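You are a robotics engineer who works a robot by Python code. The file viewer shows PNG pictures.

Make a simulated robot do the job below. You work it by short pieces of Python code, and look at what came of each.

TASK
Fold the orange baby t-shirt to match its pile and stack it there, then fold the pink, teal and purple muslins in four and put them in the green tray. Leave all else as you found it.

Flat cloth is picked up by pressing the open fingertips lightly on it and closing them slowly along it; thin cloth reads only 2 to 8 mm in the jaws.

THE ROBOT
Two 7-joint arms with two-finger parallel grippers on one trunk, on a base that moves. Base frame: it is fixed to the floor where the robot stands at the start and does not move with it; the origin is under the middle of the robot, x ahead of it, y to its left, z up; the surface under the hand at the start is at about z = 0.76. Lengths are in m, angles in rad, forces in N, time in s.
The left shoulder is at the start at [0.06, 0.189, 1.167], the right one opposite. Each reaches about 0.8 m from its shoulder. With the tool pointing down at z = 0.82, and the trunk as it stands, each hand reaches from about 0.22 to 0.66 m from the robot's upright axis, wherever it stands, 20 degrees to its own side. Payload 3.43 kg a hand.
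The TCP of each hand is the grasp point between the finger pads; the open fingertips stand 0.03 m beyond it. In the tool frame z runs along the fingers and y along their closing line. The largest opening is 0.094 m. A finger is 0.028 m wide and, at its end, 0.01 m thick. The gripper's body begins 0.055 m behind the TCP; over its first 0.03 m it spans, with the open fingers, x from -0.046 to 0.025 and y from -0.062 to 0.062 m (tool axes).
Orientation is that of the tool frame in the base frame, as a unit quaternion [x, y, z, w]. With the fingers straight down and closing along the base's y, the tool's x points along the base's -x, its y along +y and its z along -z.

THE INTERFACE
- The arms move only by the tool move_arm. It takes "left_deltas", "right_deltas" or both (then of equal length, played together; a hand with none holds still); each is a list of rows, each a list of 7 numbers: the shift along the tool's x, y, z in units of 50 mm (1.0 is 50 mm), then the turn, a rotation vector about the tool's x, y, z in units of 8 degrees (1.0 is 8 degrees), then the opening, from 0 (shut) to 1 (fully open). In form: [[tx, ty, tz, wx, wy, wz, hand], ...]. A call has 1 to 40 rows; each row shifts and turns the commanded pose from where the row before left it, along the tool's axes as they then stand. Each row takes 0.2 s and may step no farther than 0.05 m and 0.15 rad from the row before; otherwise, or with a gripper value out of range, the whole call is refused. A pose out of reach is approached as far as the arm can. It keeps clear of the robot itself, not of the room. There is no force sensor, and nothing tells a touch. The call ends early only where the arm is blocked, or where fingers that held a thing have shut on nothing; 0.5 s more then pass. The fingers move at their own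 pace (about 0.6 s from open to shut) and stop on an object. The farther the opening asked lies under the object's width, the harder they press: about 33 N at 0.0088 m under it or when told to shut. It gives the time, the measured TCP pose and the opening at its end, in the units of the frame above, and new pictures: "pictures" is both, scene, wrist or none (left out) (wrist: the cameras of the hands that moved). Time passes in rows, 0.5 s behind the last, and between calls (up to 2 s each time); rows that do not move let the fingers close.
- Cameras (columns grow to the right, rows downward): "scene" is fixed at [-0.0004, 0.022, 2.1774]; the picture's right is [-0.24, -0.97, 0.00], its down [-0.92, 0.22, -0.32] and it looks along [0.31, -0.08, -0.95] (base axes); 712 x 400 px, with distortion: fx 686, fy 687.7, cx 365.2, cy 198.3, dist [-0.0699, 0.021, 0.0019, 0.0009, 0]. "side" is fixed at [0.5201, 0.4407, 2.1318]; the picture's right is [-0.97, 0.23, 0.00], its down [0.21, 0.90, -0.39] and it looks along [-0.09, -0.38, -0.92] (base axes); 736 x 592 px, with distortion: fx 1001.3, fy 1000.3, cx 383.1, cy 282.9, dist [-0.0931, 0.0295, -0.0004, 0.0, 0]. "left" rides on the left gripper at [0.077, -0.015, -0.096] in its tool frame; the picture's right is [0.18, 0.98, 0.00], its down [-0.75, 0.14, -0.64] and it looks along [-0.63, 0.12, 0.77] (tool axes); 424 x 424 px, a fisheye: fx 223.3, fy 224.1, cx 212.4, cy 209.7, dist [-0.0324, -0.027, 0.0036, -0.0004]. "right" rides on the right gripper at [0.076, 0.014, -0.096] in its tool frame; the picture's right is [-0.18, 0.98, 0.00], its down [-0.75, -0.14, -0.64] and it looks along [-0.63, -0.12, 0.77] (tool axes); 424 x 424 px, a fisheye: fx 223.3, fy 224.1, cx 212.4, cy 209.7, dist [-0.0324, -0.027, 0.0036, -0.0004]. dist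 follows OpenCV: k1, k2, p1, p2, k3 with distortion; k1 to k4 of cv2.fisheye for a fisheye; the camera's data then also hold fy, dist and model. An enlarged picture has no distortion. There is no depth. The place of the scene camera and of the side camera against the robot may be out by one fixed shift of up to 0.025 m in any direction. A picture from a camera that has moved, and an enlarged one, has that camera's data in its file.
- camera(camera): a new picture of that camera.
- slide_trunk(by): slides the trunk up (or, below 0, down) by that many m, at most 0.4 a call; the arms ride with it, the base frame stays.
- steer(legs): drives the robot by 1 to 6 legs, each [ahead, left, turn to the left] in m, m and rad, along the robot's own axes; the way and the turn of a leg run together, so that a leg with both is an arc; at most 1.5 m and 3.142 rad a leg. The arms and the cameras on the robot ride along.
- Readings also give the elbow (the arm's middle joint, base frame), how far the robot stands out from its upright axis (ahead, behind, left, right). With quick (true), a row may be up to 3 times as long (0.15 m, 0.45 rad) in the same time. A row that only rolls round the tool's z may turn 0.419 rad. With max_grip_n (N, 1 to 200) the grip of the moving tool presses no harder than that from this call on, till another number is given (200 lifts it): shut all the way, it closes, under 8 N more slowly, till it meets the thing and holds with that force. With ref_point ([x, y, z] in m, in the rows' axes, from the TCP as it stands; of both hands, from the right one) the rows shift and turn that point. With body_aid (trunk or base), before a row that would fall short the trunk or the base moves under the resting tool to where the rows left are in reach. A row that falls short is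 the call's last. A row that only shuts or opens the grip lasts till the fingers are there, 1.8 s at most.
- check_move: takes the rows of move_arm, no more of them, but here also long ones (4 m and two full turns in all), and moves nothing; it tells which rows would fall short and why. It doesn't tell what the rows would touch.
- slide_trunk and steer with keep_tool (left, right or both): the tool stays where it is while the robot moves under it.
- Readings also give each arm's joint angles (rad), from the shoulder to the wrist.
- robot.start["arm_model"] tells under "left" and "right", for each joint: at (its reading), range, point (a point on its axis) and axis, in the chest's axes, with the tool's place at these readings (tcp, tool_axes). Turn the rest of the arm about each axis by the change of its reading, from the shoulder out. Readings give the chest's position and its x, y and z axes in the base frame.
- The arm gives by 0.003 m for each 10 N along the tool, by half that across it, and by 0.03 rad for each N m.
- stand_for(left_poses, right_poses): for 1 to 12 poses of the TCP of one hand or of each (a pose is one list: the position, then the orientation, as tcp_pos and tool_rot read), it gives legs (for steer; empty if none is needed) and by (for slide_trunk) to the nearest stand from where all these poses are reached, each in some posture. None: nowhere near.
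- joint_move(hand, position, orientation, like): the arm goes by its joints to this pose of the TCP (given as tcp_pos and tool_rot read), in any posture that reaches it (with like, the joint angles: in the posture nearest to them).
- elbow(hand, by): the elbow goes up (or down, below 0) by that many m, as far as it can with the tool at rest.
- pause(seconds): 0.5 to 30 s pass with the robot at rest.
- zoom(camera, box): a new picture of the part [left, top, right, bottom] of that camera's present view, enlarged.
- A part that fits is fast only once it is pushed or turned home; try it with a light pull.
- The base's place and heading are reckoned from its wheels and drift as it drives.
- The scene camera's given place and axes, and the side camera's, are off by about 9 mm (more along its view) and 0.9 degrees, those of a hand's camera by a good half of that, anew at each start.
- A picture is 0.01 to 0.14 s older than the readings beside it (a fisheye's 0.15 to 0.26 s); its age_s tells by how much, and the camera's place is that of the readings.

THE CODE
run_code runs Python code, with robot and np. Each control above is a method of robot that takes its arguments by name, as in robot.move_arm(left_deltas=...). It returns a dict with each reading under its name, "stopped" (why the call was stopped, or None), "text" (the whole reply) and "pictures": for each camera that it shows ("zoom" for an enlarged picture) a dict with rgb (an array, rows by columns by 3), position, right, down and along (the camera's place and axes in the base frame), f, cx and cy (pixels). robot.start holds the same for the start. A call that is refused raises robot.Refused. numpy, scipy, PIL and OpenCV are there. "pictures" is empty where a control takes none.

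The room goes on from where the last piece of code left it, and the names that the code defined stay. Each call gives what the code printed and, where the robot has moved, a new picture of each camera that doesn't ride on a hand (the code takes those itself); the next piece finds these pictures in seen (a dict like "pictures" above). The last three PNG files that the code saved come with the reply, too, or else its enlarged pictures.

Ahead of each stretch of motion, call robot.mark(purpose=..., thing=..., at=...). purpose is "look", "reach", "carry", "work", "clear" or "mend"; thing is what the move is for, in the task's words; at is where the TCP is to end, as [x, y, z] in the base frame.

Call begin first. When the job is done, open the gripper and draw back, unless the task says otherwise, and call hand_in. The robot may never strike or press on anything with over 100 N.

Request:
begin()

```text
The code runs in /workdir/runs/start0.
t: 0.0
left_tcp_pos: [0.3348, 0.0932, 0.9536]
left_tool_rot: [-0.004, 1.0, 0.0, -0.003]
left_grip_width: 0.094
left_joint angles: [-0.333, 0.269, 0.517, 2.061, 0.005, 0.3, 0.339]
left_elbow: [0.2291, 0.1299, 1.4079]
right_tcp_pos: [0.3267, -0.2506, 0.9103]
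right_tool_rot: [-0.002, 1.0, 0.001, -0.004]
right_grip_width: 0.094
right_joint angles: [0.227, 0.403, 0.517, 2.11, -0.003, 0.119, -0.227]
right_elbow: [0.2641, -0.2361, 1.3809]
trunk travel left (down, up): [-0.739, 0.251]
robot x, y, heading: [-0.0021, -0.0022, -0.0]
stands out: [0.39, 0.23, 0.27, 0.31]
chest position: [0.0016, -0.0006, 1.1665]
chest axes: [[1.0, 0.0, -0.0013], [0.0, 1.0, 0.0005], [0.0013, -0.0005, 1.0]]
at 0 s; pictures: scene, side
```

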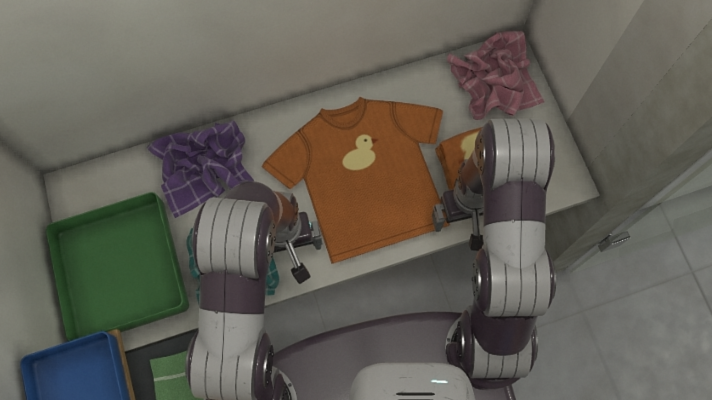

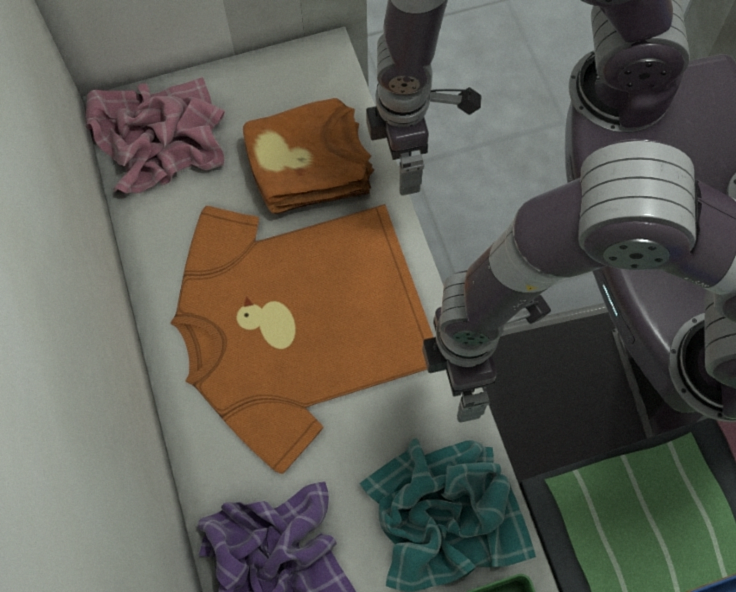

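```python
import numpy as np, cv2, os
from PIL import Image
print(robot.start.keys())
for k,v in robot.start['pictures'].items():
    print(k, {a:(b if a!='rgb' else b.shape) for a,b in v.items()})
print(robot.start['arm_model'])
print(robot.start['text'])
r=robot.zoom(camera='side', box=[220,70,400,230])
print({a:(b if a!='rgb' else b.shape) for a,b in r['pictures']['zoom'].items()})
r=robot.zoom(camera='side', box=[150,180,460,490])
r=robot.zoom(camera='scene', box=[0,100,330,400])
```

```text
dict_keys(['stopped', 'text', 't', 'left_tcp_pos', 'left_tool_rot', 'left_grip_width', 'left_joint angles', 'left_elbow', 'right_tcp_pos', 'right_tool_rot', 'right_grip_width', 'right_joint angles', 'right_elbow', 'trunk travel left (down, up)', 'robot x, y, heading', 'stands out', 'chest position', 'chest axes', 'pictures', 'arm_model'])
scene {'position': array([-4.0000e-04,  2.2000e-02,  2.1774e+00]), 'right': array([-0.2372, -0.9715,  0.    ]), 'down': array([-0.9197,  0.2246, -0.322 ]), 'along': array([ 0.3128, -0.0764, -0.9467]), 'f': 686.0, 'cx': 365.2, 'cy': 198.3, 'fy': 687.7, 'dist': array([-0.0699,  0.021 ,  0.0019,  0.0009,  0.    ]), 'model': 'radial', 'age_s': 0.033, 'rgb': (400, 712, 3)}
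right {'position': array([ 0.2514, -0.2362,  1.0078]), 'right': array([1.808e-01, 9.835e-01, 8.000e-04]), 'down': array([ 0.7599, -0.1403,  0.6348]), 'along': array([ 0.6244, -0.1142, -0.7727]), 'f': 223.3, 'cx': 212.4, 'cy': 209.7, 'fy': 224.1, 'dist': array([-0.0324, -0.027 ,  0.0036, -0.0004]), 'model': 'fisheye', 'age_s': 0.187, 'rgb': (424, 424, 3)}
left {'position': array([0.2589, 0.0781, 1.0508]), 'right': array([-0.1931,  0.9812,  0.0028]), 'down': array([0.7566, 0.147 , 0.6371]), 'along': array([ 0.6248,  0.1251, -0.7708]), 'f': 223.3, 'cx': 212.4, 'cy': 209.7, 'fy': 224.1, 'dist': array([-0.0324, -0.027 ,  0.0036, -0.0004]), 'model': 'fisheye', 'age_s': 0.166, 'rgb': (424, 424, 3)}
side {'position': array([0.5201, 0.4407, 2.1318]), 'right': array([-0.9726,  0.2325,  0.    ]), 'down': array([ 0.214 ,  0.8952, -0.3909]), 'along': array([-0.0909, -0.3802, -0.9204]), 'f': 1001.3, 'cx': 383.1, 'cy': 282.9, 'fy': 1000.3, 'dist': array([-0.0931,  0.0295, -0.0004,  0.    ,  0.    ]), 'model': 'radial', 'age_s': 0.022, 'rgb': (592, 736, 3)}
{'left': {'at': [-0.33406, 0.26808, 0.51662, 2.06176, 0.00471, 0.3002, 0.33824], 'range': [[-2.25147, 2.25147], [-0.31416, 2.70526], [-0.45379, 1.65806], [0.03491, 2.56563], [-2.86234, 2.86234], [-2.00713, 0.95993], [-3.00197, 3.00197]], 'point': [[0.0586, 0.1894, -0.0996], [0.0585, 0.1894, 0.0004], [0.098, 0.1757, 0.1535], [0.2271, 0.1309, 0.2415], [0.2823, 0.1118, 0.1689], [0.3331, 0.0941, -0.007], [0.3328, 0.0941, -0.077]], 'axis': [[-0.0013, 0.0005, 1.0], [0.3279, 0.9447, -0.0001], [0.3279, 0.9447, -0.0001], [0.3279, 0.9447, -0.0001], [-0.276, 0.0959, 0.9563], [0.3236, 0.9462, -0.0015], [0.0039, 0.0002, 1.0]], 'slides': [False, False, False, False, False, False, False], 'tcp': [0.3323, 0.0941, -0.212], 'tool_axes': [[-1.0, -0.0087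, 0.0039], [-0.0087, 1.0, -0.0002], [-0.0039, -0.0002, -1.0]]}, 'right': {'at': [0.22707, 0.40404, 0.51714, 2.10993, -0.00332, 0.11833, -0.22707], 'range': [[-2.25147, 2.25147], [-0.31416, 2.70526], [-0.45379, 1.65806], [0.03491, 2.56563], [-2.86234, 2.86234], [-2.00713, 0.95993], [-3.00197, 3.00197]], 'point': [[0.0586, -0.1883, -0.0994], [0.0585, -0.1882, 0.0006], [0.1191, -0.2022, 0.1466], [0.2626, -0.2354, 0.2153], [0.3056, -0.2453, 0.1331], [0.3256, -0.25, -0.0496], [0.3252, -0.2499, -0.1196]], 'axis': [[0.0013, -0.0005, -1.0], [0.2251, 0.9743, -0.0002], [0.2251, 0.9743, -0.0002], [0.2251, 0.9743, -0.0002], [0.1089, -0.0254, -0.9937], [0.2219, 0.9751, -0.0006], [-0.0063, 0.0008, -1.0]], 'slides': [False, False, False, False, False, False, False], 'tcp': [0.3243, -0.2498, -0.2546], 'tool_axes': [[-1.0, -0.0033, 0.0063], [-0.0033, 1.0, 0.0009], [-0.0063, 0.0008, -1.0]]}}
t: 0.0
left_tcp_pos: [0.3348, 0.0932, 0.9536]
left_tool_rot: [-0.004, 1.0, 0.0, -0.003]
left_grip_width: 0.094
left_joint angles: [-0.333, 0.269, 0.517, 2.061, 0.005, 0.3, 0.339]
left_elbow: [0.2291, 0.1299, 1.4079]
right_tcp_pos: [0.3267, -0.2506, 0.9103]
right_tool_rot: [-0.002, 1.0, 0.001, -0.004]
right_grip_width: 0.094
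right_joint angles: [0.227, 0.403, 0.517, 2.11, -0.003, 0.119, -0.227]
right_elbow: [0.2641, -0.2361, 1.3809]
trunk travel left (down, up): [-0.739, 0.251]
robot x, y, heading: [-0.0021, -0.0022, -0.0]
stands out: [0.39, 0.23, 0.27, 0.31]
chest position: [0.0016, -0.0006, 1.1665]
chest axes: [[1.0, 0.0, -0.0013], [0.0, 1.0, 0.0005], [0.0013, -0.0005, 1.0]]
{'position': array([0.5201, 0.4407, 2.1318]), 'right': array([-0.9726,  0.2325,  0.    ]), 'down': array([ 0.214 ,  0.8952, -0.3909]), 'along': array([-0.0909, -0.3802, -0.9204]), 'f': 3649.5, 'cx': 636.1, 'cy': 781.6, 'age_s': 0.022, 'rgb': (589, 736, 3)}
at 0 s; pictures: 002_zoom.png, 003_zoom.png, 004_zoom.png
```

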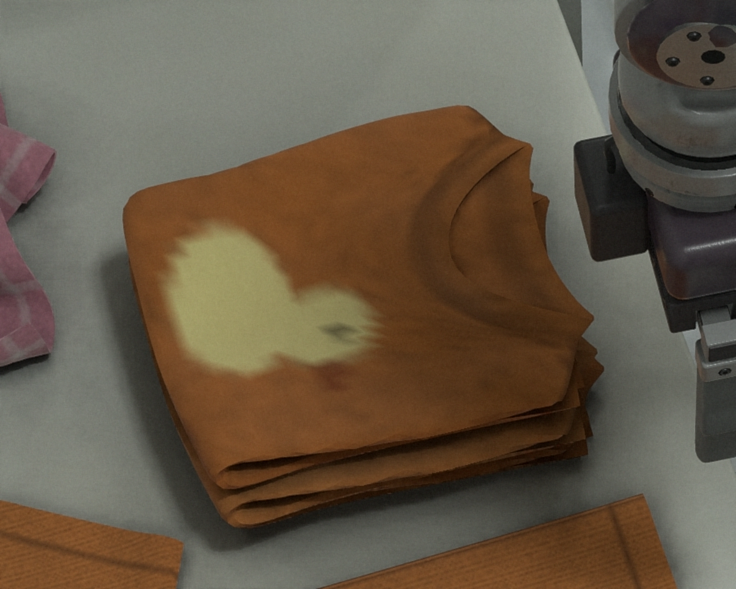

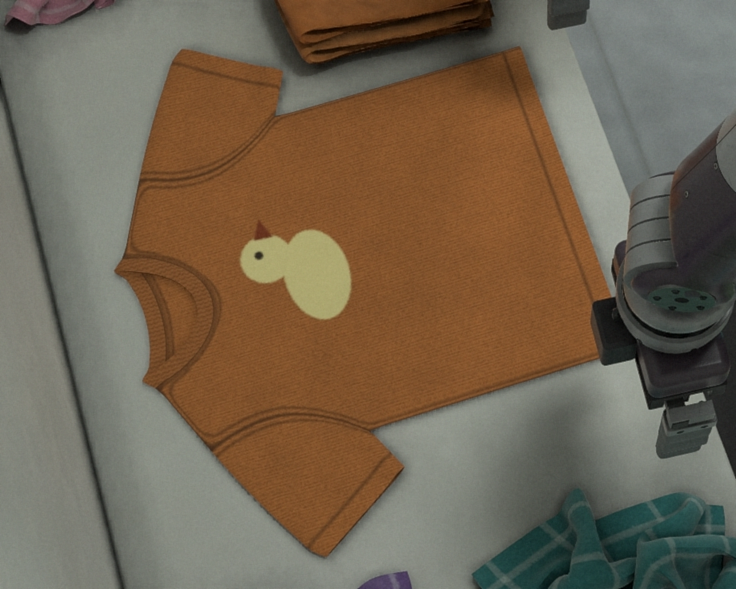

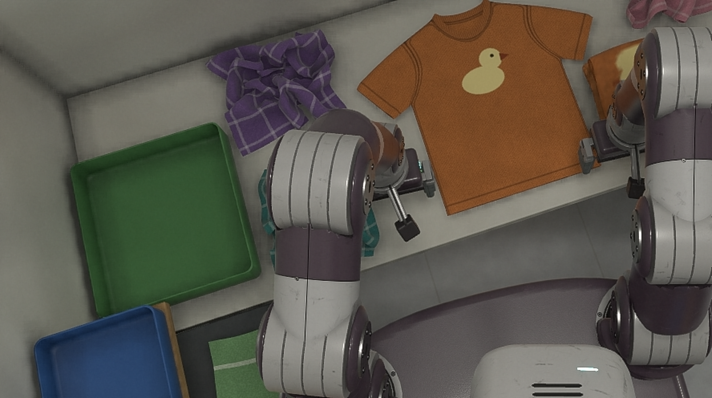

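```python
from scipy.spatial.transform import Rotation as Rot
def proj(c,P):
    P=np.asarray(P,float); sh=P.shape[:-1]; P=P.reshape(-1,3)
    d=P-c['position']; X=d@c['right'];Y=d@c['down'];Z=d@c['along']
    m=c.get('model'); fy=c.get('fy',c['f'])
    if m=='fisheye':
        r=np.hypot(X,Y); th=np.arctan2(r,Z); k=c['dist']
        td=th*(1+k[0]*th**2+k[1]*th**4+k[2]*th**6+k[3]*th**8)
        x=X/np.maximum(r,1e-9)*td; y=Y/np.maximum(r,1e-9)*td
        x[th>1.35]=1e3
    else:
        x=X/Z;y=Y/Z
        if m=='radial':
            k1,k2,p1,p2,k3=c['dist']; r2=x*x+y*y; f=1+k1*r2+k2*r2**2+k3*r2**3
            x,y=x*f+2*p1*x*y+p2*(r2+2*x*x), y*f+p1*(r2+2*y*y)+2*p2*x*y
    return np.stack([c['f']*x+c['cx'],fy*y+c['cy']],-1).reshape(*sh,2)
def ray(c,uv):
    uv=np.asarray(uv,float).reshape(-1,1,2); m=c.get('model'); fy=c.get('fy',c['f'])
    K=np.array([[c['f'],0,c['cx']],[0,fy,c['cy']],[0,0,1]])
    if m=='fisheye': n=cv2.fisheye.undistortPoints(uv,K,np.array(c['dist'],float))
    elif m=='radial': n=cv2.undistortPoints(uv,K,np.array(c['dist'],float))
    else: n=cv2.undistortPoints(uv,K,None)
    n=n.reshape(-1,2)
    d=n[:,:1]*c['right']+n[:,1:]*c['down']+c['along']
    return d/np.linalg.norm(d,axis=1,keepdims=True)
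def hit(c,uv,z=0.76):
    d=ray(c,uv); t=(z-c['position'][2])/d[:,2]
    return (c['position']+d*t[:,None]).squeeze()
def tri(cs,uvs):
    A=np.zeros((3,3));b=np.zeros(3)
    for c,uv in zip(cs,uvs):
        d=ray(c,uv)[0];M=np.eye(3)-np.outer(d,d);A+=M;b+=M@c['position']
    P=np.linalg.solve(A,b)
    return P,[np.linalg.norm(np.cross(ray(c,uv)[0],P-c['position'])) for c,uv in zip(cs,uvs)]
def ortho(c,xr=(0.2,0.9),yr=(-0.7,0.9),z=0.76,s=1000,grid=0.1,gain=1.0,name=None):
    # picture: up = +x, left = +y
    H=int((xr[1]-xr[0])*s);W=int((yr[1]-yr[0])*s)
    X=xr[1]-(np.arange(H)+.5)/s;Y=yr[1]-(np.arange(W)+.5)/s
    XX,YY=np.meshgrid(X,Y,indexing='ij')
    uv=proj(c,np.stack([XX,YY,np.full_like(XX,z)],-1)).astype(np.float32)
    im=cv2.remap(np.ascontiguousarray(c['rgb']),uv[...,0],uv[...,1],cv2.INTER_CUBIC)
    im=np.clip(im.astype(float)*gain,0,255).astype(np.uint8)
    if grid:
        ov=im.copy()
        for x in np.arange(np.ceil(xr[0]/grid-1e-6)*grid,xr[1]+1e-6,grid):
            v=int(round((xr[1]-x)*s)); cv2.line(ov,(0,v),(W,v),(255,255,255),1); cv2.putText(im,'%.2f'%x,(2,v-3),0,0.4,(255,255,0),1);cv2.putText(ov,'%.2f'%x,(2,v-3),0,0.4,(255,255,0),1)
        for y in np.arange(np.ceil(yr[0]/grid-1e-6)*grid,yr[1]+1e-6,grid):
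            u=int(round((yr[1]-y)*s)); cv2.line(ov,(u,0),(u,H),(255,255,255),1); cv2.putText(im,'%.2f'%y,(u+2,12),0,0.4,(255,255,0),1);cv2.putText(ov,'%.2f'%y,(u+2,12),0,0.4,(255,255,0),1)
        im=cv2.addWeighted(im,0.75,ov,0.25,0)
    if name: Image.fromarray(im).save(name)
    return im
S0=robot.start['pictures']
ortho(S0['scene'],name='o_scene.png',gain=1.3);ortho(S0['side'],name='o_side.png',gain=1.3)
Image.fromarray(np.hstack([cv2.resize(S0[k]['rgb'],None,fx=2,fy=2,interpolation=cv2.INTER_CUBIC) for k in ('left','right')])).save('w.png')
```

```text
at 0 s; pictures: o_scene.png, o_side.png, w.png
```

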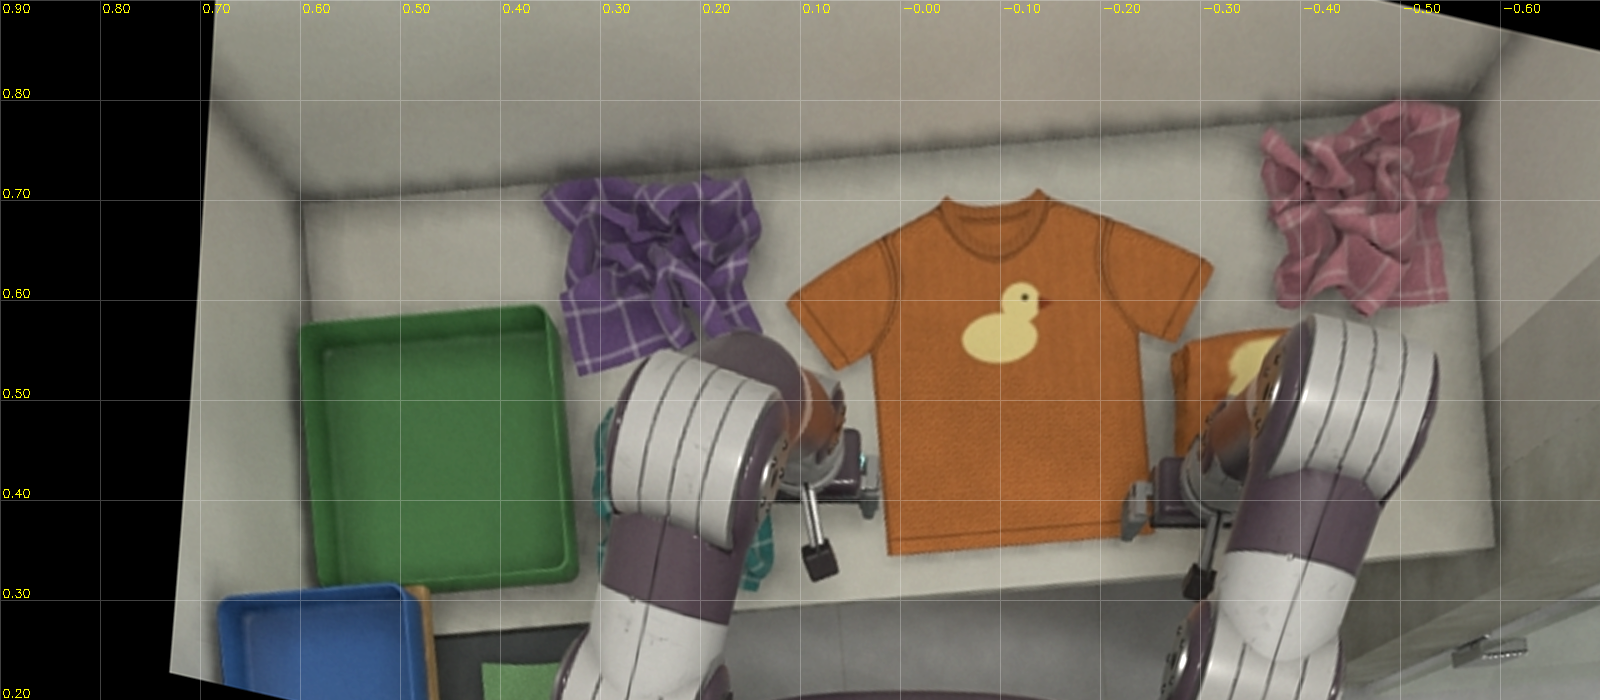

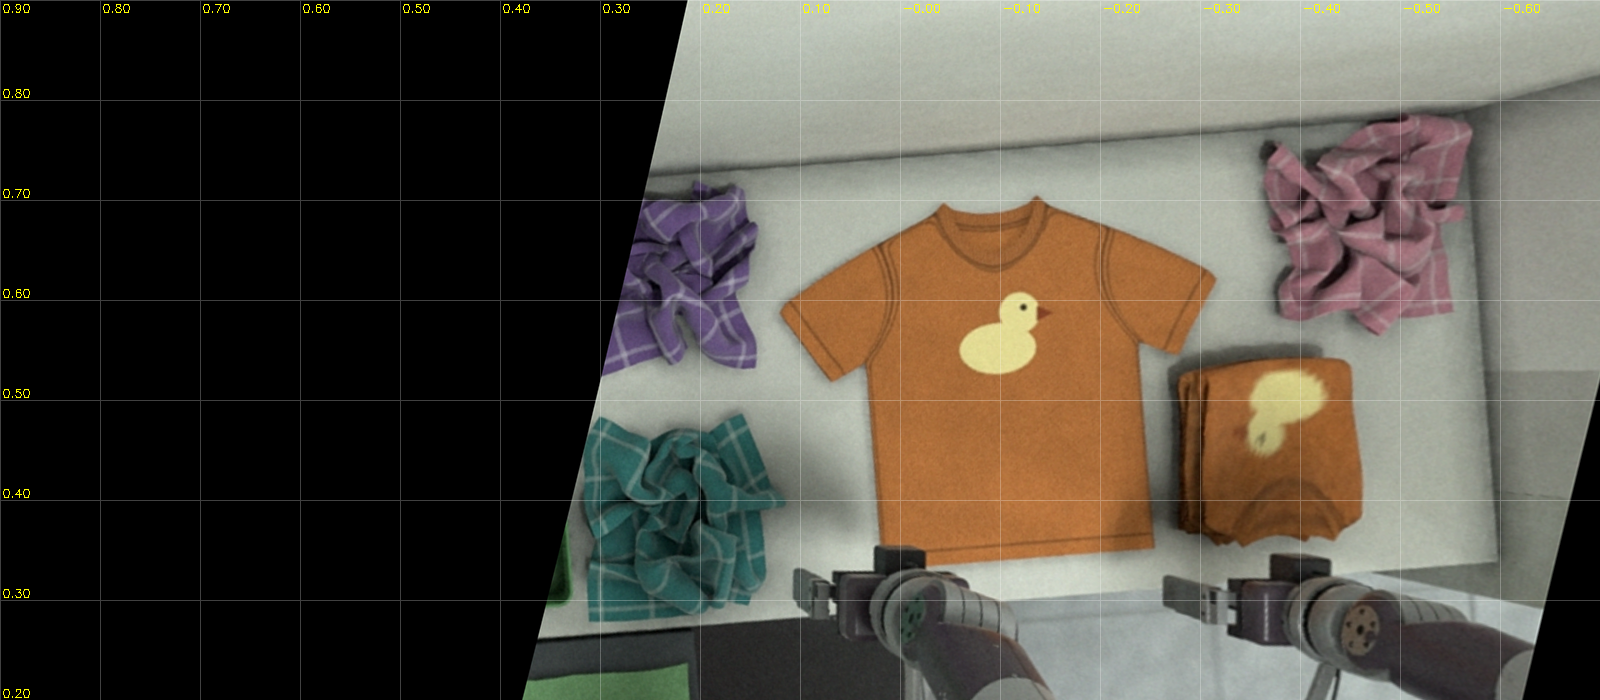

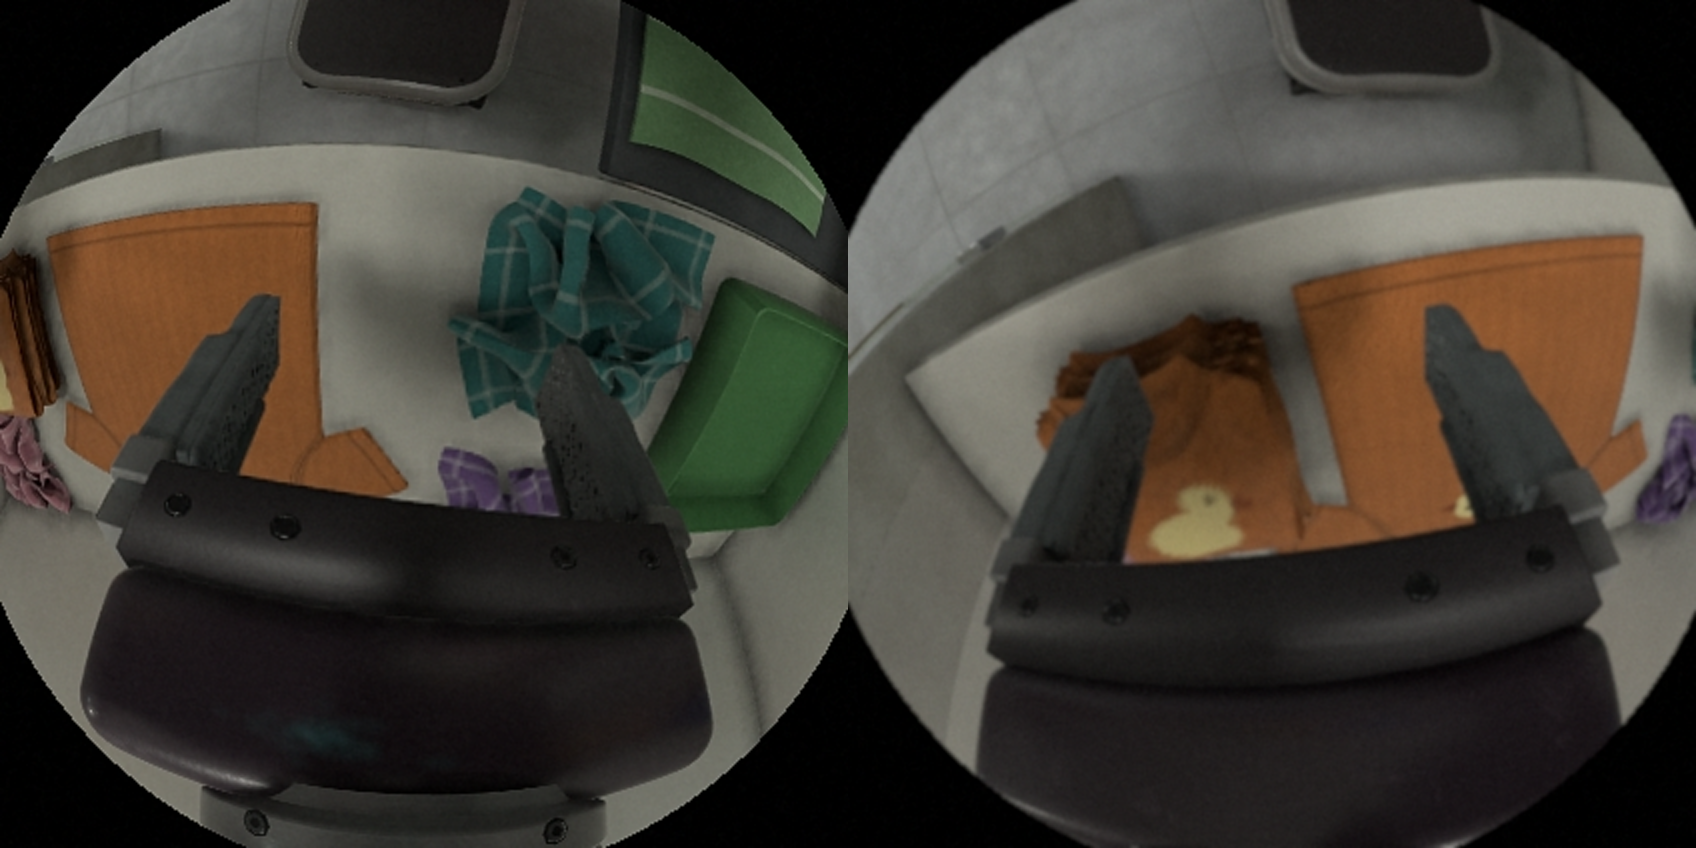

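```python
import time
def Z(cam,box,name=None,gain=1.0):
    r=robot.zoom(camera=cam,box=[int(b) for b in box]); c=r['pictures']['zoom']
    if name:
        Image.fromarray(np.clip(c['rgb'].astype(float)*gain,0,255).astype(np.uint8)).save(name)
    return c
zp1=Z('side',[250,140,380,230],'p1.png',1.7)
zp2=Z('right',[80,140,260,300],'p2.png',2.0)
zp3=Z('left',[0,110,70,220],'p3.png',2.2)
```

```text
at 0 s; pictures: p1.png, p2.png, p3.png
```

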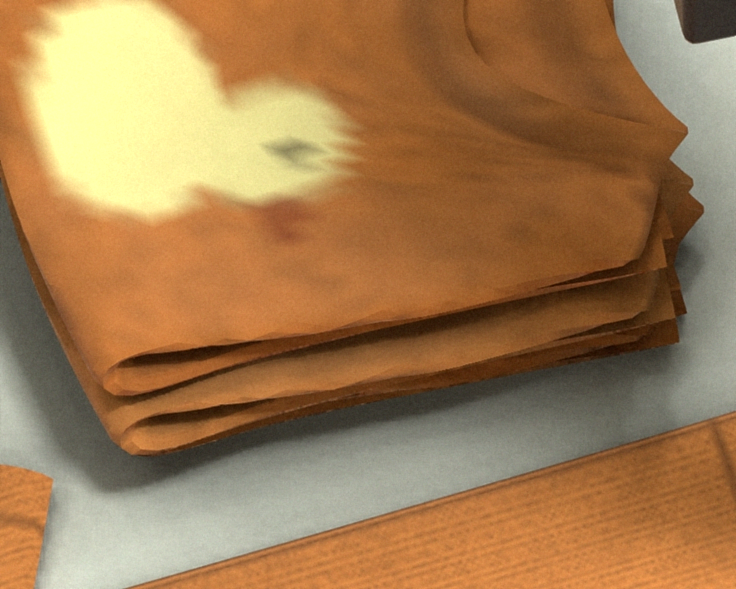

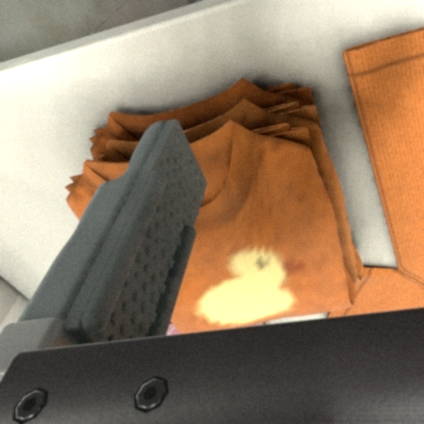

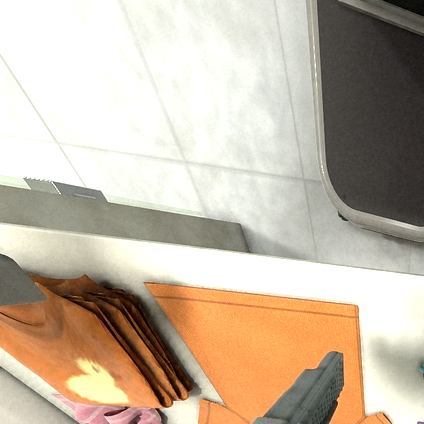

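```python
def up(c,box,k,name=None,gain=1.4,step=10):
    l,t,r,b=box
    im=cv2.resize(np.ascontiguousarray(c['rgb'][t:b,l:r]),None,fx=k,fy=k,interpolation=cv2.INTER_CUBIC)
    im=np.clip(im.astype(float)*gain,0,255).astype(np.uint8)
    if name: Image.fromarray(im).save(name)
    return im
def big(c,name,k=2,gain=1.5):
    im=cv2.resize(np.ascontiguousarray(c['rgb']),None,fx=k,fy=k,interpolation=cv2.INTER_CUBIC)
    im=np.clip(im.astype(float)*gain,0,255).astype(np.uint8)
    if name: Image.fromarray(im).save(name)
    return im
zl=Z('left',[60,80,300,320]);zr=Z('right',[170,80,410,320])
for c in (zl,zr): print({a:(b if a!='rgb' else b.shape) for a,b in c.items()})
a=ortho(S0['left'],xr=(0.25,0.7),yr=(-0.5,0.45),s=1500,gain=1.5,grid=0.05,name='ol.png')
a=ortho(S0['right'],xr=(0.25,0.7),yr=(-0.65,0.3),s=1500,gain=1.5,grid=0.05,name='or.png')
Image.fromarray(np.hstack([big(zl,None),big(zr,None)])).save('w.png')
```

```text
{'position': array([0.2589, 0.0781, 1.0508]), 'right': array([-0.1931,  0.9812,  0.0028]), 'down': array([0.7566, 0.147 , 0.6371]), 'along': array([ 0.6248,  0.1251, -0.7708]), 'f': 267.3, 'cx': 286.0, 'cy': 236.2, 'age_s': 0.166, 'rgb': (424, 424, 3)}
{'position': array([ 0.2514, -0.2362,  1.0078]), 'right': array([1.808e-01, 9.835e-01, 8.000e-04]), 'down': array([ 0.7599, -0.1403,  0.6348]), 'along': array([ 0.6244, -0.1142, -0.7727]), 'f': 137.8, 'cx': 128.3, 'cy': 295.3, 'age_s': 0.187, 'rgb': (424, 424, 3)}
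at 0 s; pictures: ol.png, or.png, w.png
```

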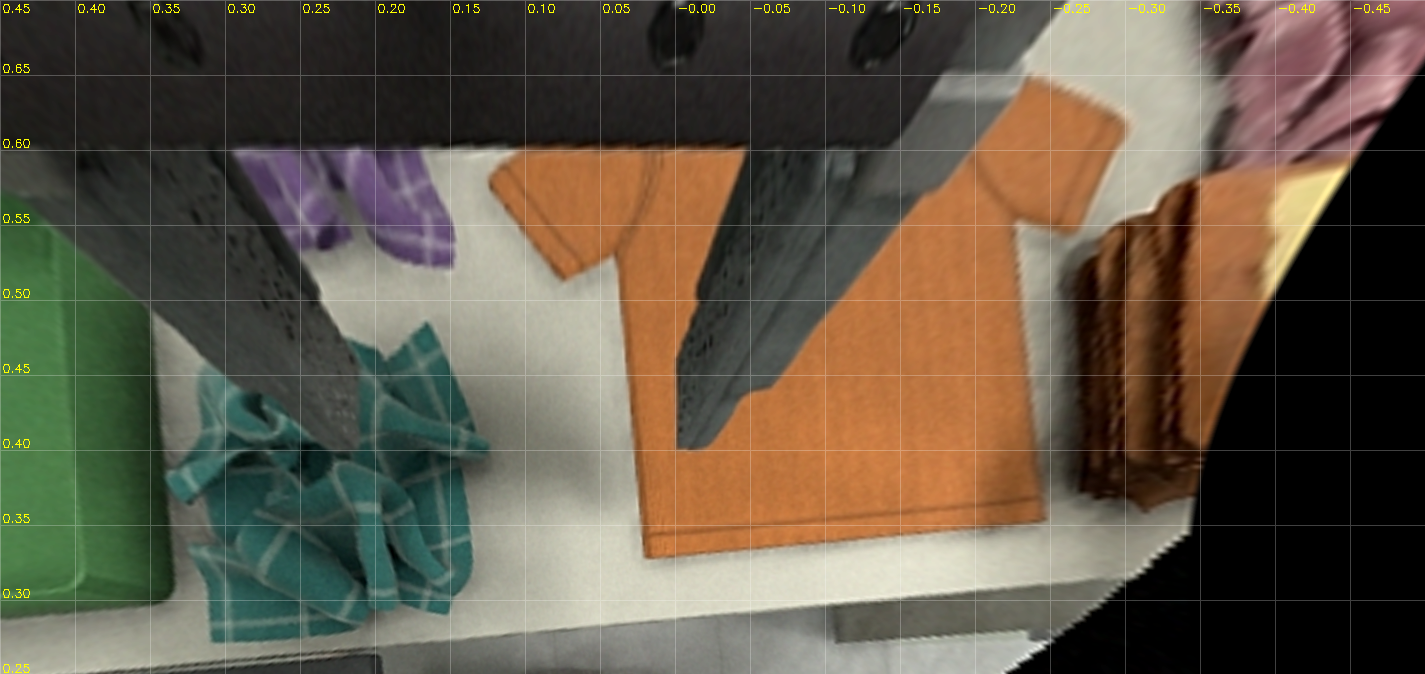

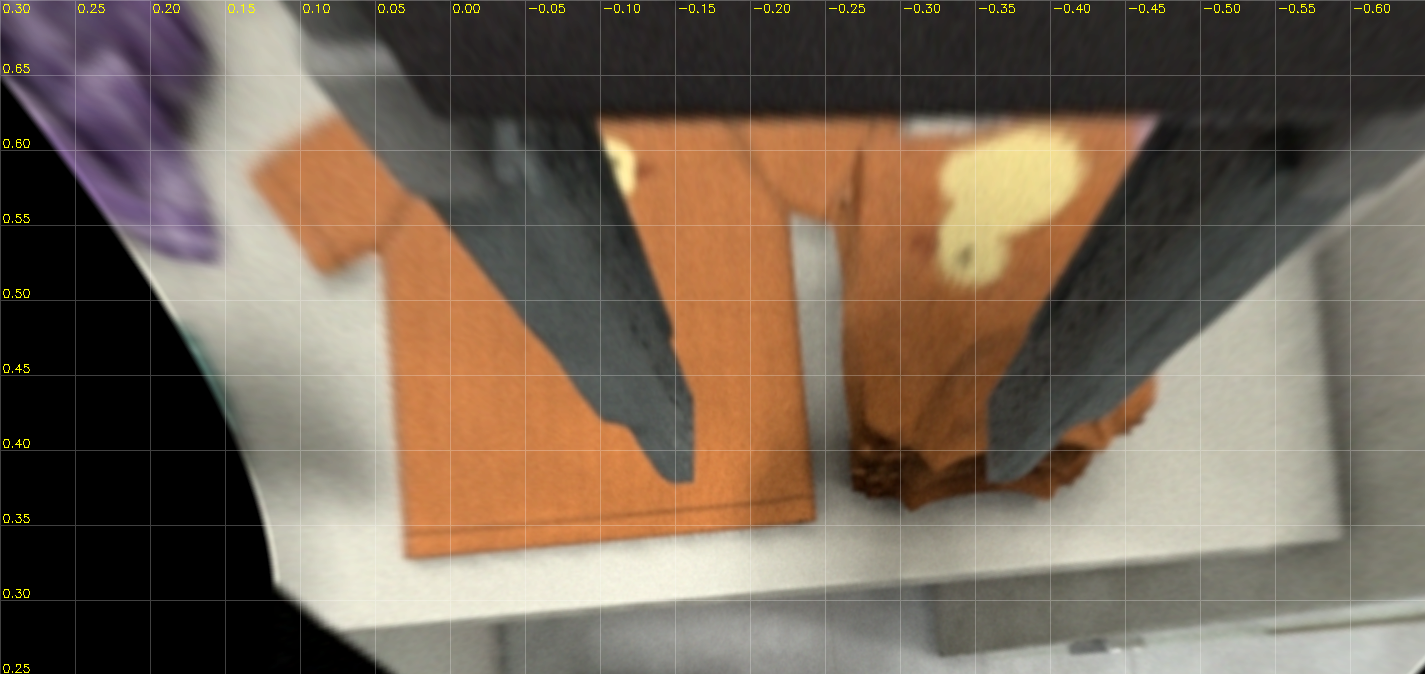

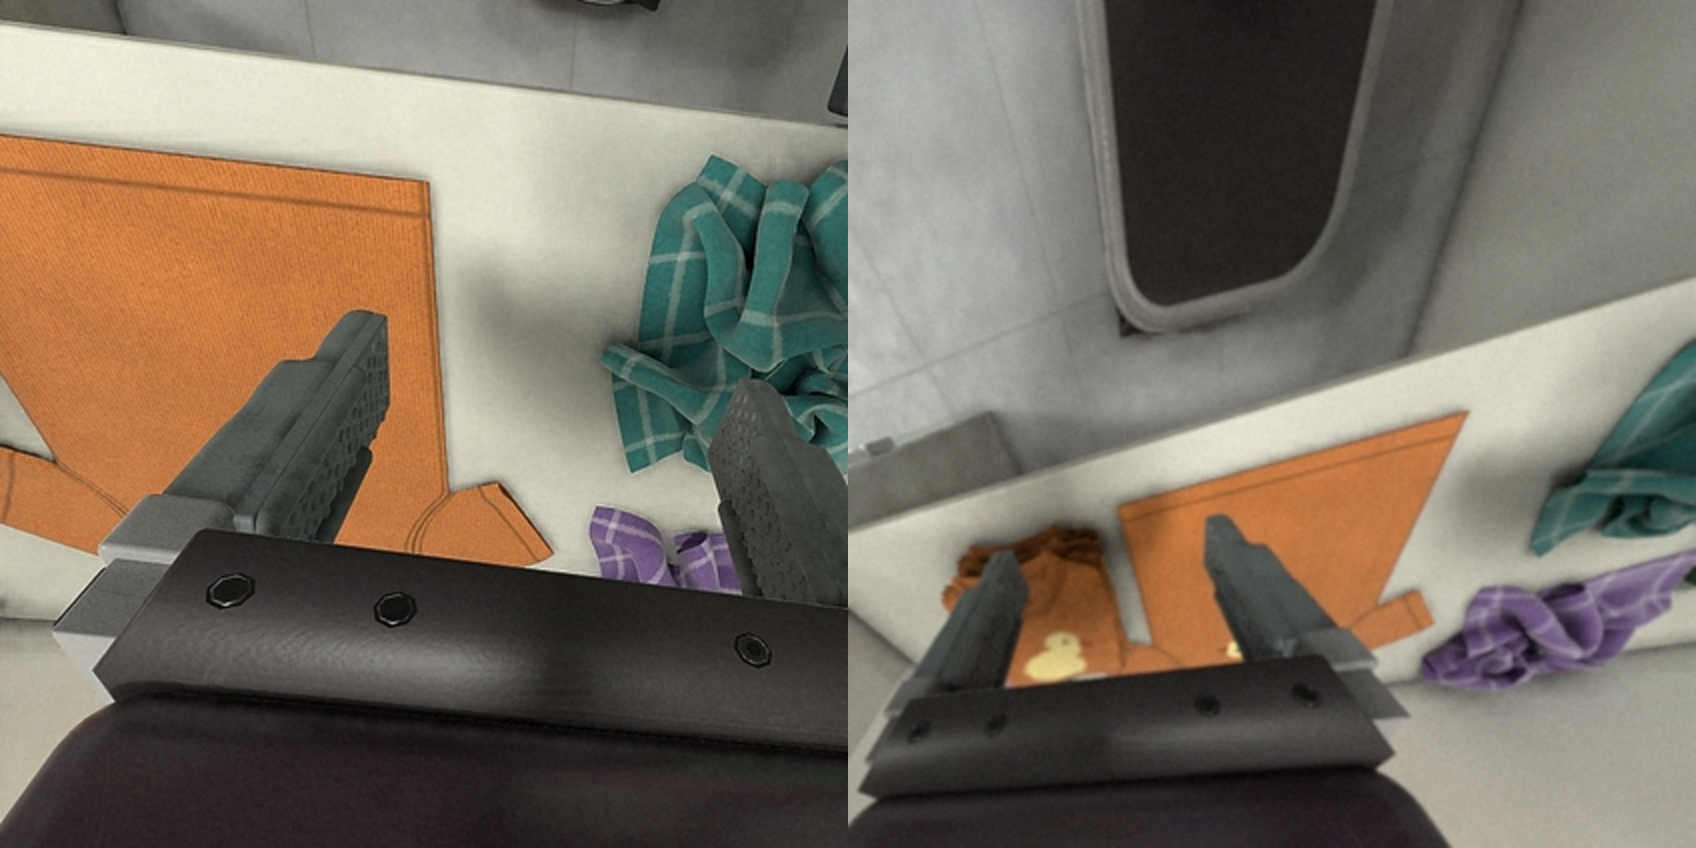

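```python
from scipy.optimize import least_squares
obs={'left':(1500,.70,.45,dict(hemL=(645,558),hemR=(1045,519),sLt=(488,177),sLl=(566,281),aL=(615,256),aR=(1015,221),sRl=(1077,234),sRt=(1130,122),tfr=(428,321),tnl=(211,642),pc=(455,268))),
'right':(1500,.70,.30,dict(hemL=(405,559),hemR=(816,520),sLt=(248,176),sLl=(326,277),aL=(381,253),aR=(790,213),tc=(1343,539))),
'side':(1000,.9,.9,dict(hemR=(1155,547),sLt=(780,312),sLl=(832,381),aL=(866,365),aR=(1138,343),sRl=(1179,353),sRt=(1216,277),cL=(943,203),cR=(1037,196),eye=(1023,307),tfr=(742,414),tnl=(589,621),tc=(1498,561),pc=(756,368))),
'scene':(1000,.9,.9,dict(hemL=(889,555),sLt=(786,302),sLl=(838,371),aL=(872,353),aR=(1139,331),sRl=(1176,342),sRt=(1214,266),cL=(946,196),cR=(1038,188),eye=(1024,297),tc=(1494,546)))}
O=[];names=[]
for cam,(s,x0,y0,d) in obs.items():
    for n,(u,v) in d.items():
        P=np.array([x0-v/s,y0-u/s,.76]);O.append((cam,n,proj(S0[cam],P),P))
        if n not in names:names.append(n)
def adj(c,p):
    c=dict(c);R=Rot.from_rotvec(p[3:6]).as_matrix()
    c['position']=c['position']+p[:3]
    for k in('right','down','along'):c[k]=R@c[k]
    return c
cams=['left','right','side','scene']
def res(x,extra=None):
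    C={k:adj(S0[k],x[6*i:6*i+6]) for i,k in enumerate(cams)};sh=x[24:27];z=x[27];Ps=x[28:].reshape(-1,2)
    r=[]
    for cam,n,uv,_ in O:
        zz=z+(0 if n=='tc' else 0.003)
        r+=list((proj(C[cam],[*Ps[names.index(n)],zz])-uv)/1.0)
    for i in(0,1): r+=list(x[6*i:6*i+3]/0.004)+list(x[6*i+3:6*i+6]/0.006)
    for i in(2,3): r+=list((x[6*i:6*i+3]-sh)/0.007)+list(x[6*i+3:6*i+6]/0.011)
    r+=list(sh/0.013)+[(z-.76)/.01]
    if extra:
        for cam,P,uv in extra: r+=list((proj(C[cam],P)-uv)/2.0)
    return np.array(r)
x0=np.r_[np.zeros(27),.76,np.array([[o[3][:2] for o in O if o[1]==n][0] for n in names]).ravel()]
sol=least_squares(res,x0);x=sol.x
np.set_printoptions(precision=4,suppress=True,linewidth=150)
print(x[:24].reshape(4,6),x[24:28],sol.cost); print(np.sqrt(np.diag(np.linalg.inv(sol.jac.T@sol.jac)))[27:30])
for n,p in zip(names,x[28:].reshape(-1,2)):print(n,p)
zs=Z('side',[360,110,460,210]);zs2=Z('side',[420,340,520,440])
def draw(c,Ps,k=1,gain=1.6,col=(255,0,0)):
    im=big(c,None,k,gain)
    for uv in proj(c,np.array(Ps)): cv2.circle(im,tuple(int(round((a+.5)*k-.5)) for a in uv),2,col,-1)
    return im
def fing(pos,q,w):
    R=Rot.from_quat(q).as_matrix()
    return [np.array(pos)+R@np.array([a,s*(w/2+b),0.03]) for a in(-.014,.014) for s in(-1,1) for b in(0,0.01)]
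st=robot.start
Image.fromarray(np.hstack([draw(adj(zs,x[12:18]),fing(st['right_tcp_pos'],st['right_tool_rot'],.094)),draw(adj(zs2,x[12:18]),fing(st['left_tcp_pos'],st['left_tool_rot'],.094))])).save('f.png')
Image.fromarray(np.hstack([draw(S0[h],fing(st[h+'_tcp_pos'],st[h+'_tool_rot'],.094),2) for h in('left','right')])).save('w.png')
```

```text
[[-0.0005  0.0013  0.0034 -0.0007 -0.0008 -0.0019]
 [ 0.0016 -0.0011 -0.0032  0.0039 -0.0029 -0.0016]
 [-0.0106 -0.0061 -0.0136  0.0047 -0.0003  0.0087]
 [-0.0154  0.0017  0.0034  0.0044  0.0009  0.0055]] [-0.0114 -0.0019 -0.0044  0.7618] 12.592681052914399
[0.0039 0.0032 0.0033]
hemL [0.3277 0.0213]
hemR [ 0.3521 -0.2444]
sLt [0.5795 0.1254]
sLl [0.5116 0.0735]
aL [0.5282 0.0401]
aR [ 0.5519 -0.227 ]
sRl [ 0.5422 -0.2661]
sRt [ 0.6175 -0.3024]
tfr [0.4803 0.1629]
tnl [0.2727 0.3105]
pc [0.5231 0.1482]
tc [ 0.3402 -0.5842]
cL [ 0.6878 -0.034 ]
cR [ 0.6956 -0.1261]
eye [ 0.5863 -0.1131]
at 0 s; pictures: f.png, w.png
```

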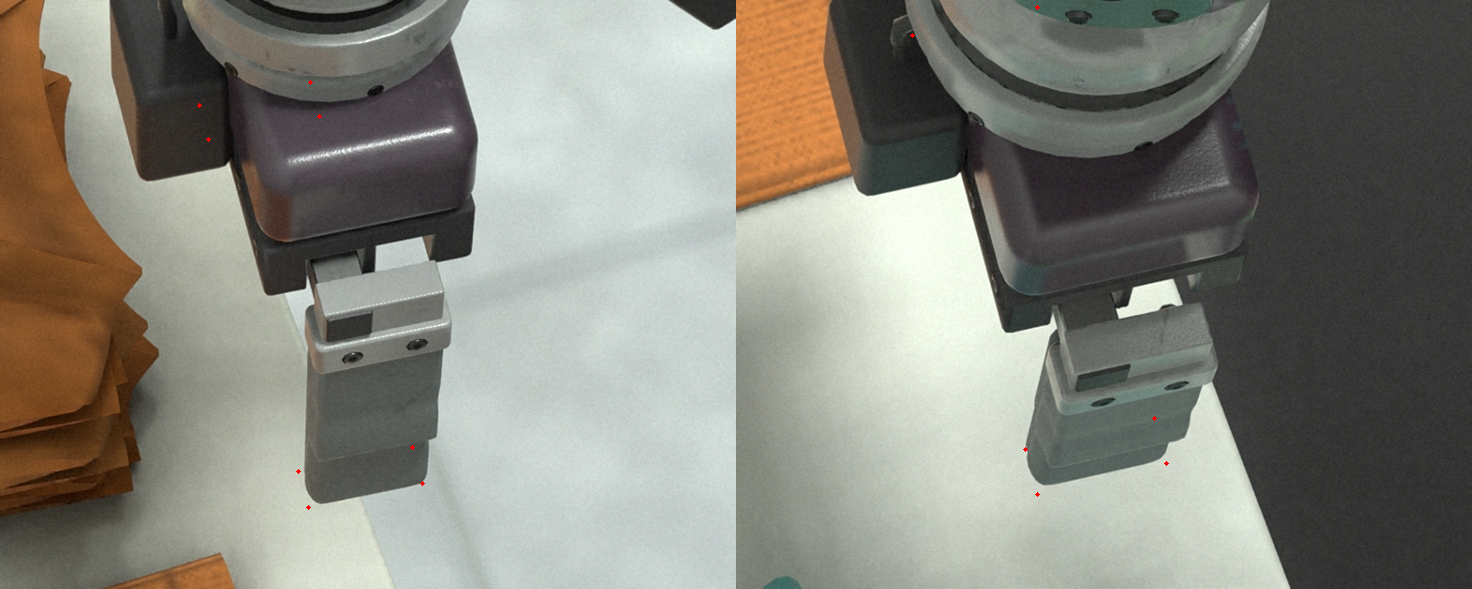

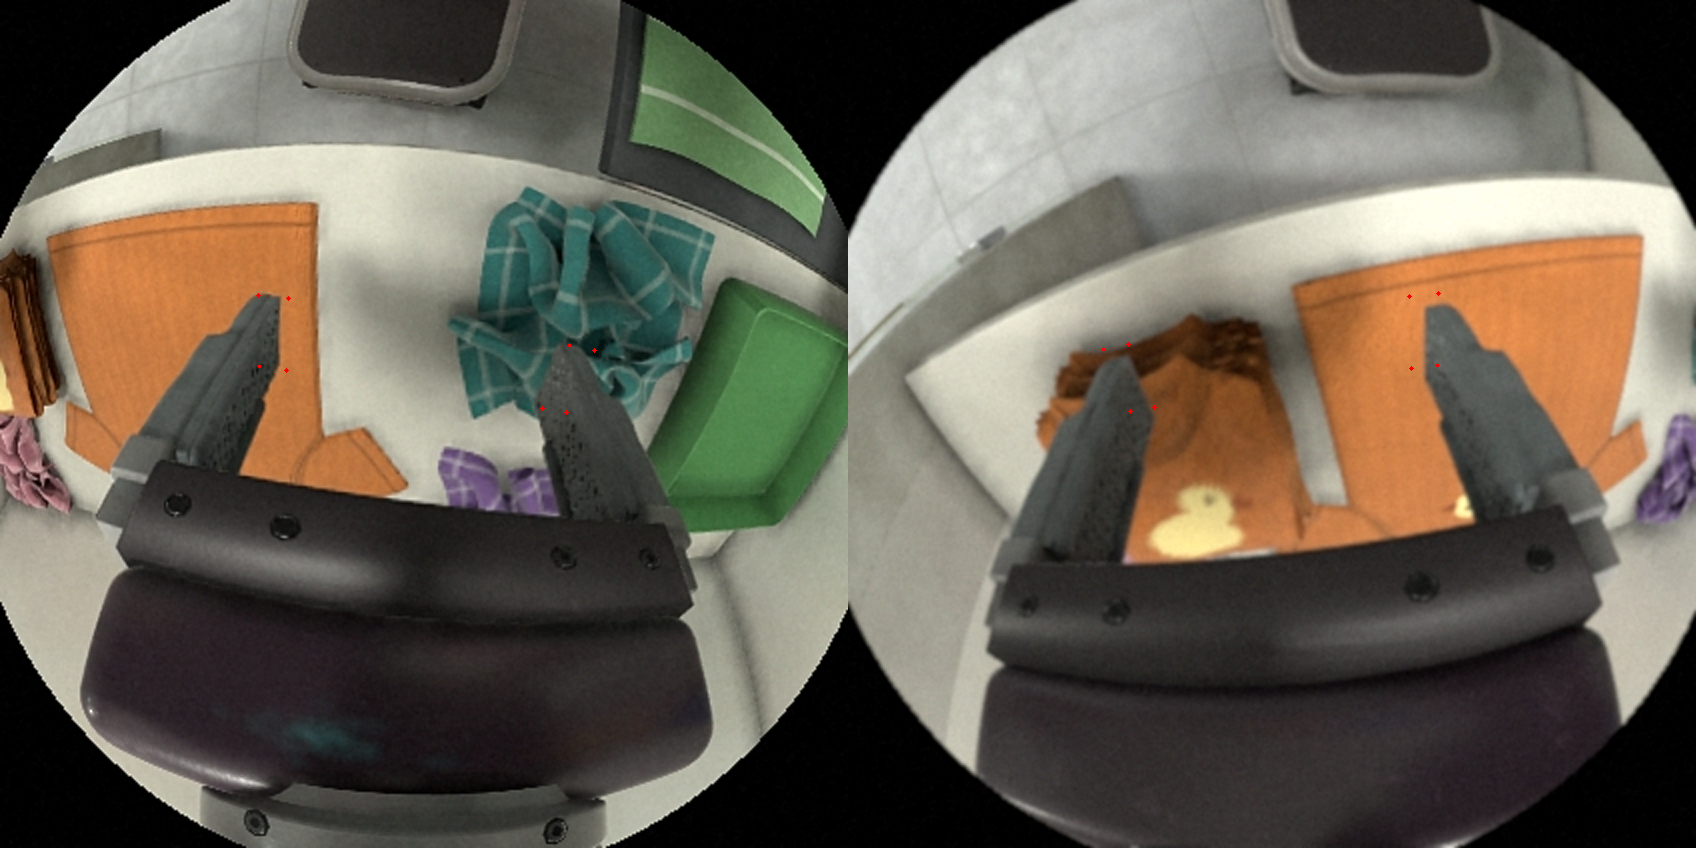

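```python
CAL={k:x[6*i:6*i+6].copy() for i,k in enumerate(cams)}
def cam(name):
    c=robot.camera(camera=name)['pictures'][name]
    return adj(c,CAL[name]) if name in('side','scene') else c
def ZZ(name,box):
    c=Z(name,box); return adj(c,CAL[name]) if name in('side','scene') else c
C0={k:adj(S0[k],CAL[k]) for k in cams}
big(S0['scene'],'a.png',2.2,1.6)
big(S0['side'],'b.png',2,1.6)
Image.fromarray(np.hstack([big(Z('left',[100,0,380,130]),None,2,2),big(Z('right',[60,0,400,150]),None,2,2)])).save('c.png')
```

```text
at 0 s; pictures: a.png, b.png, c.png
```

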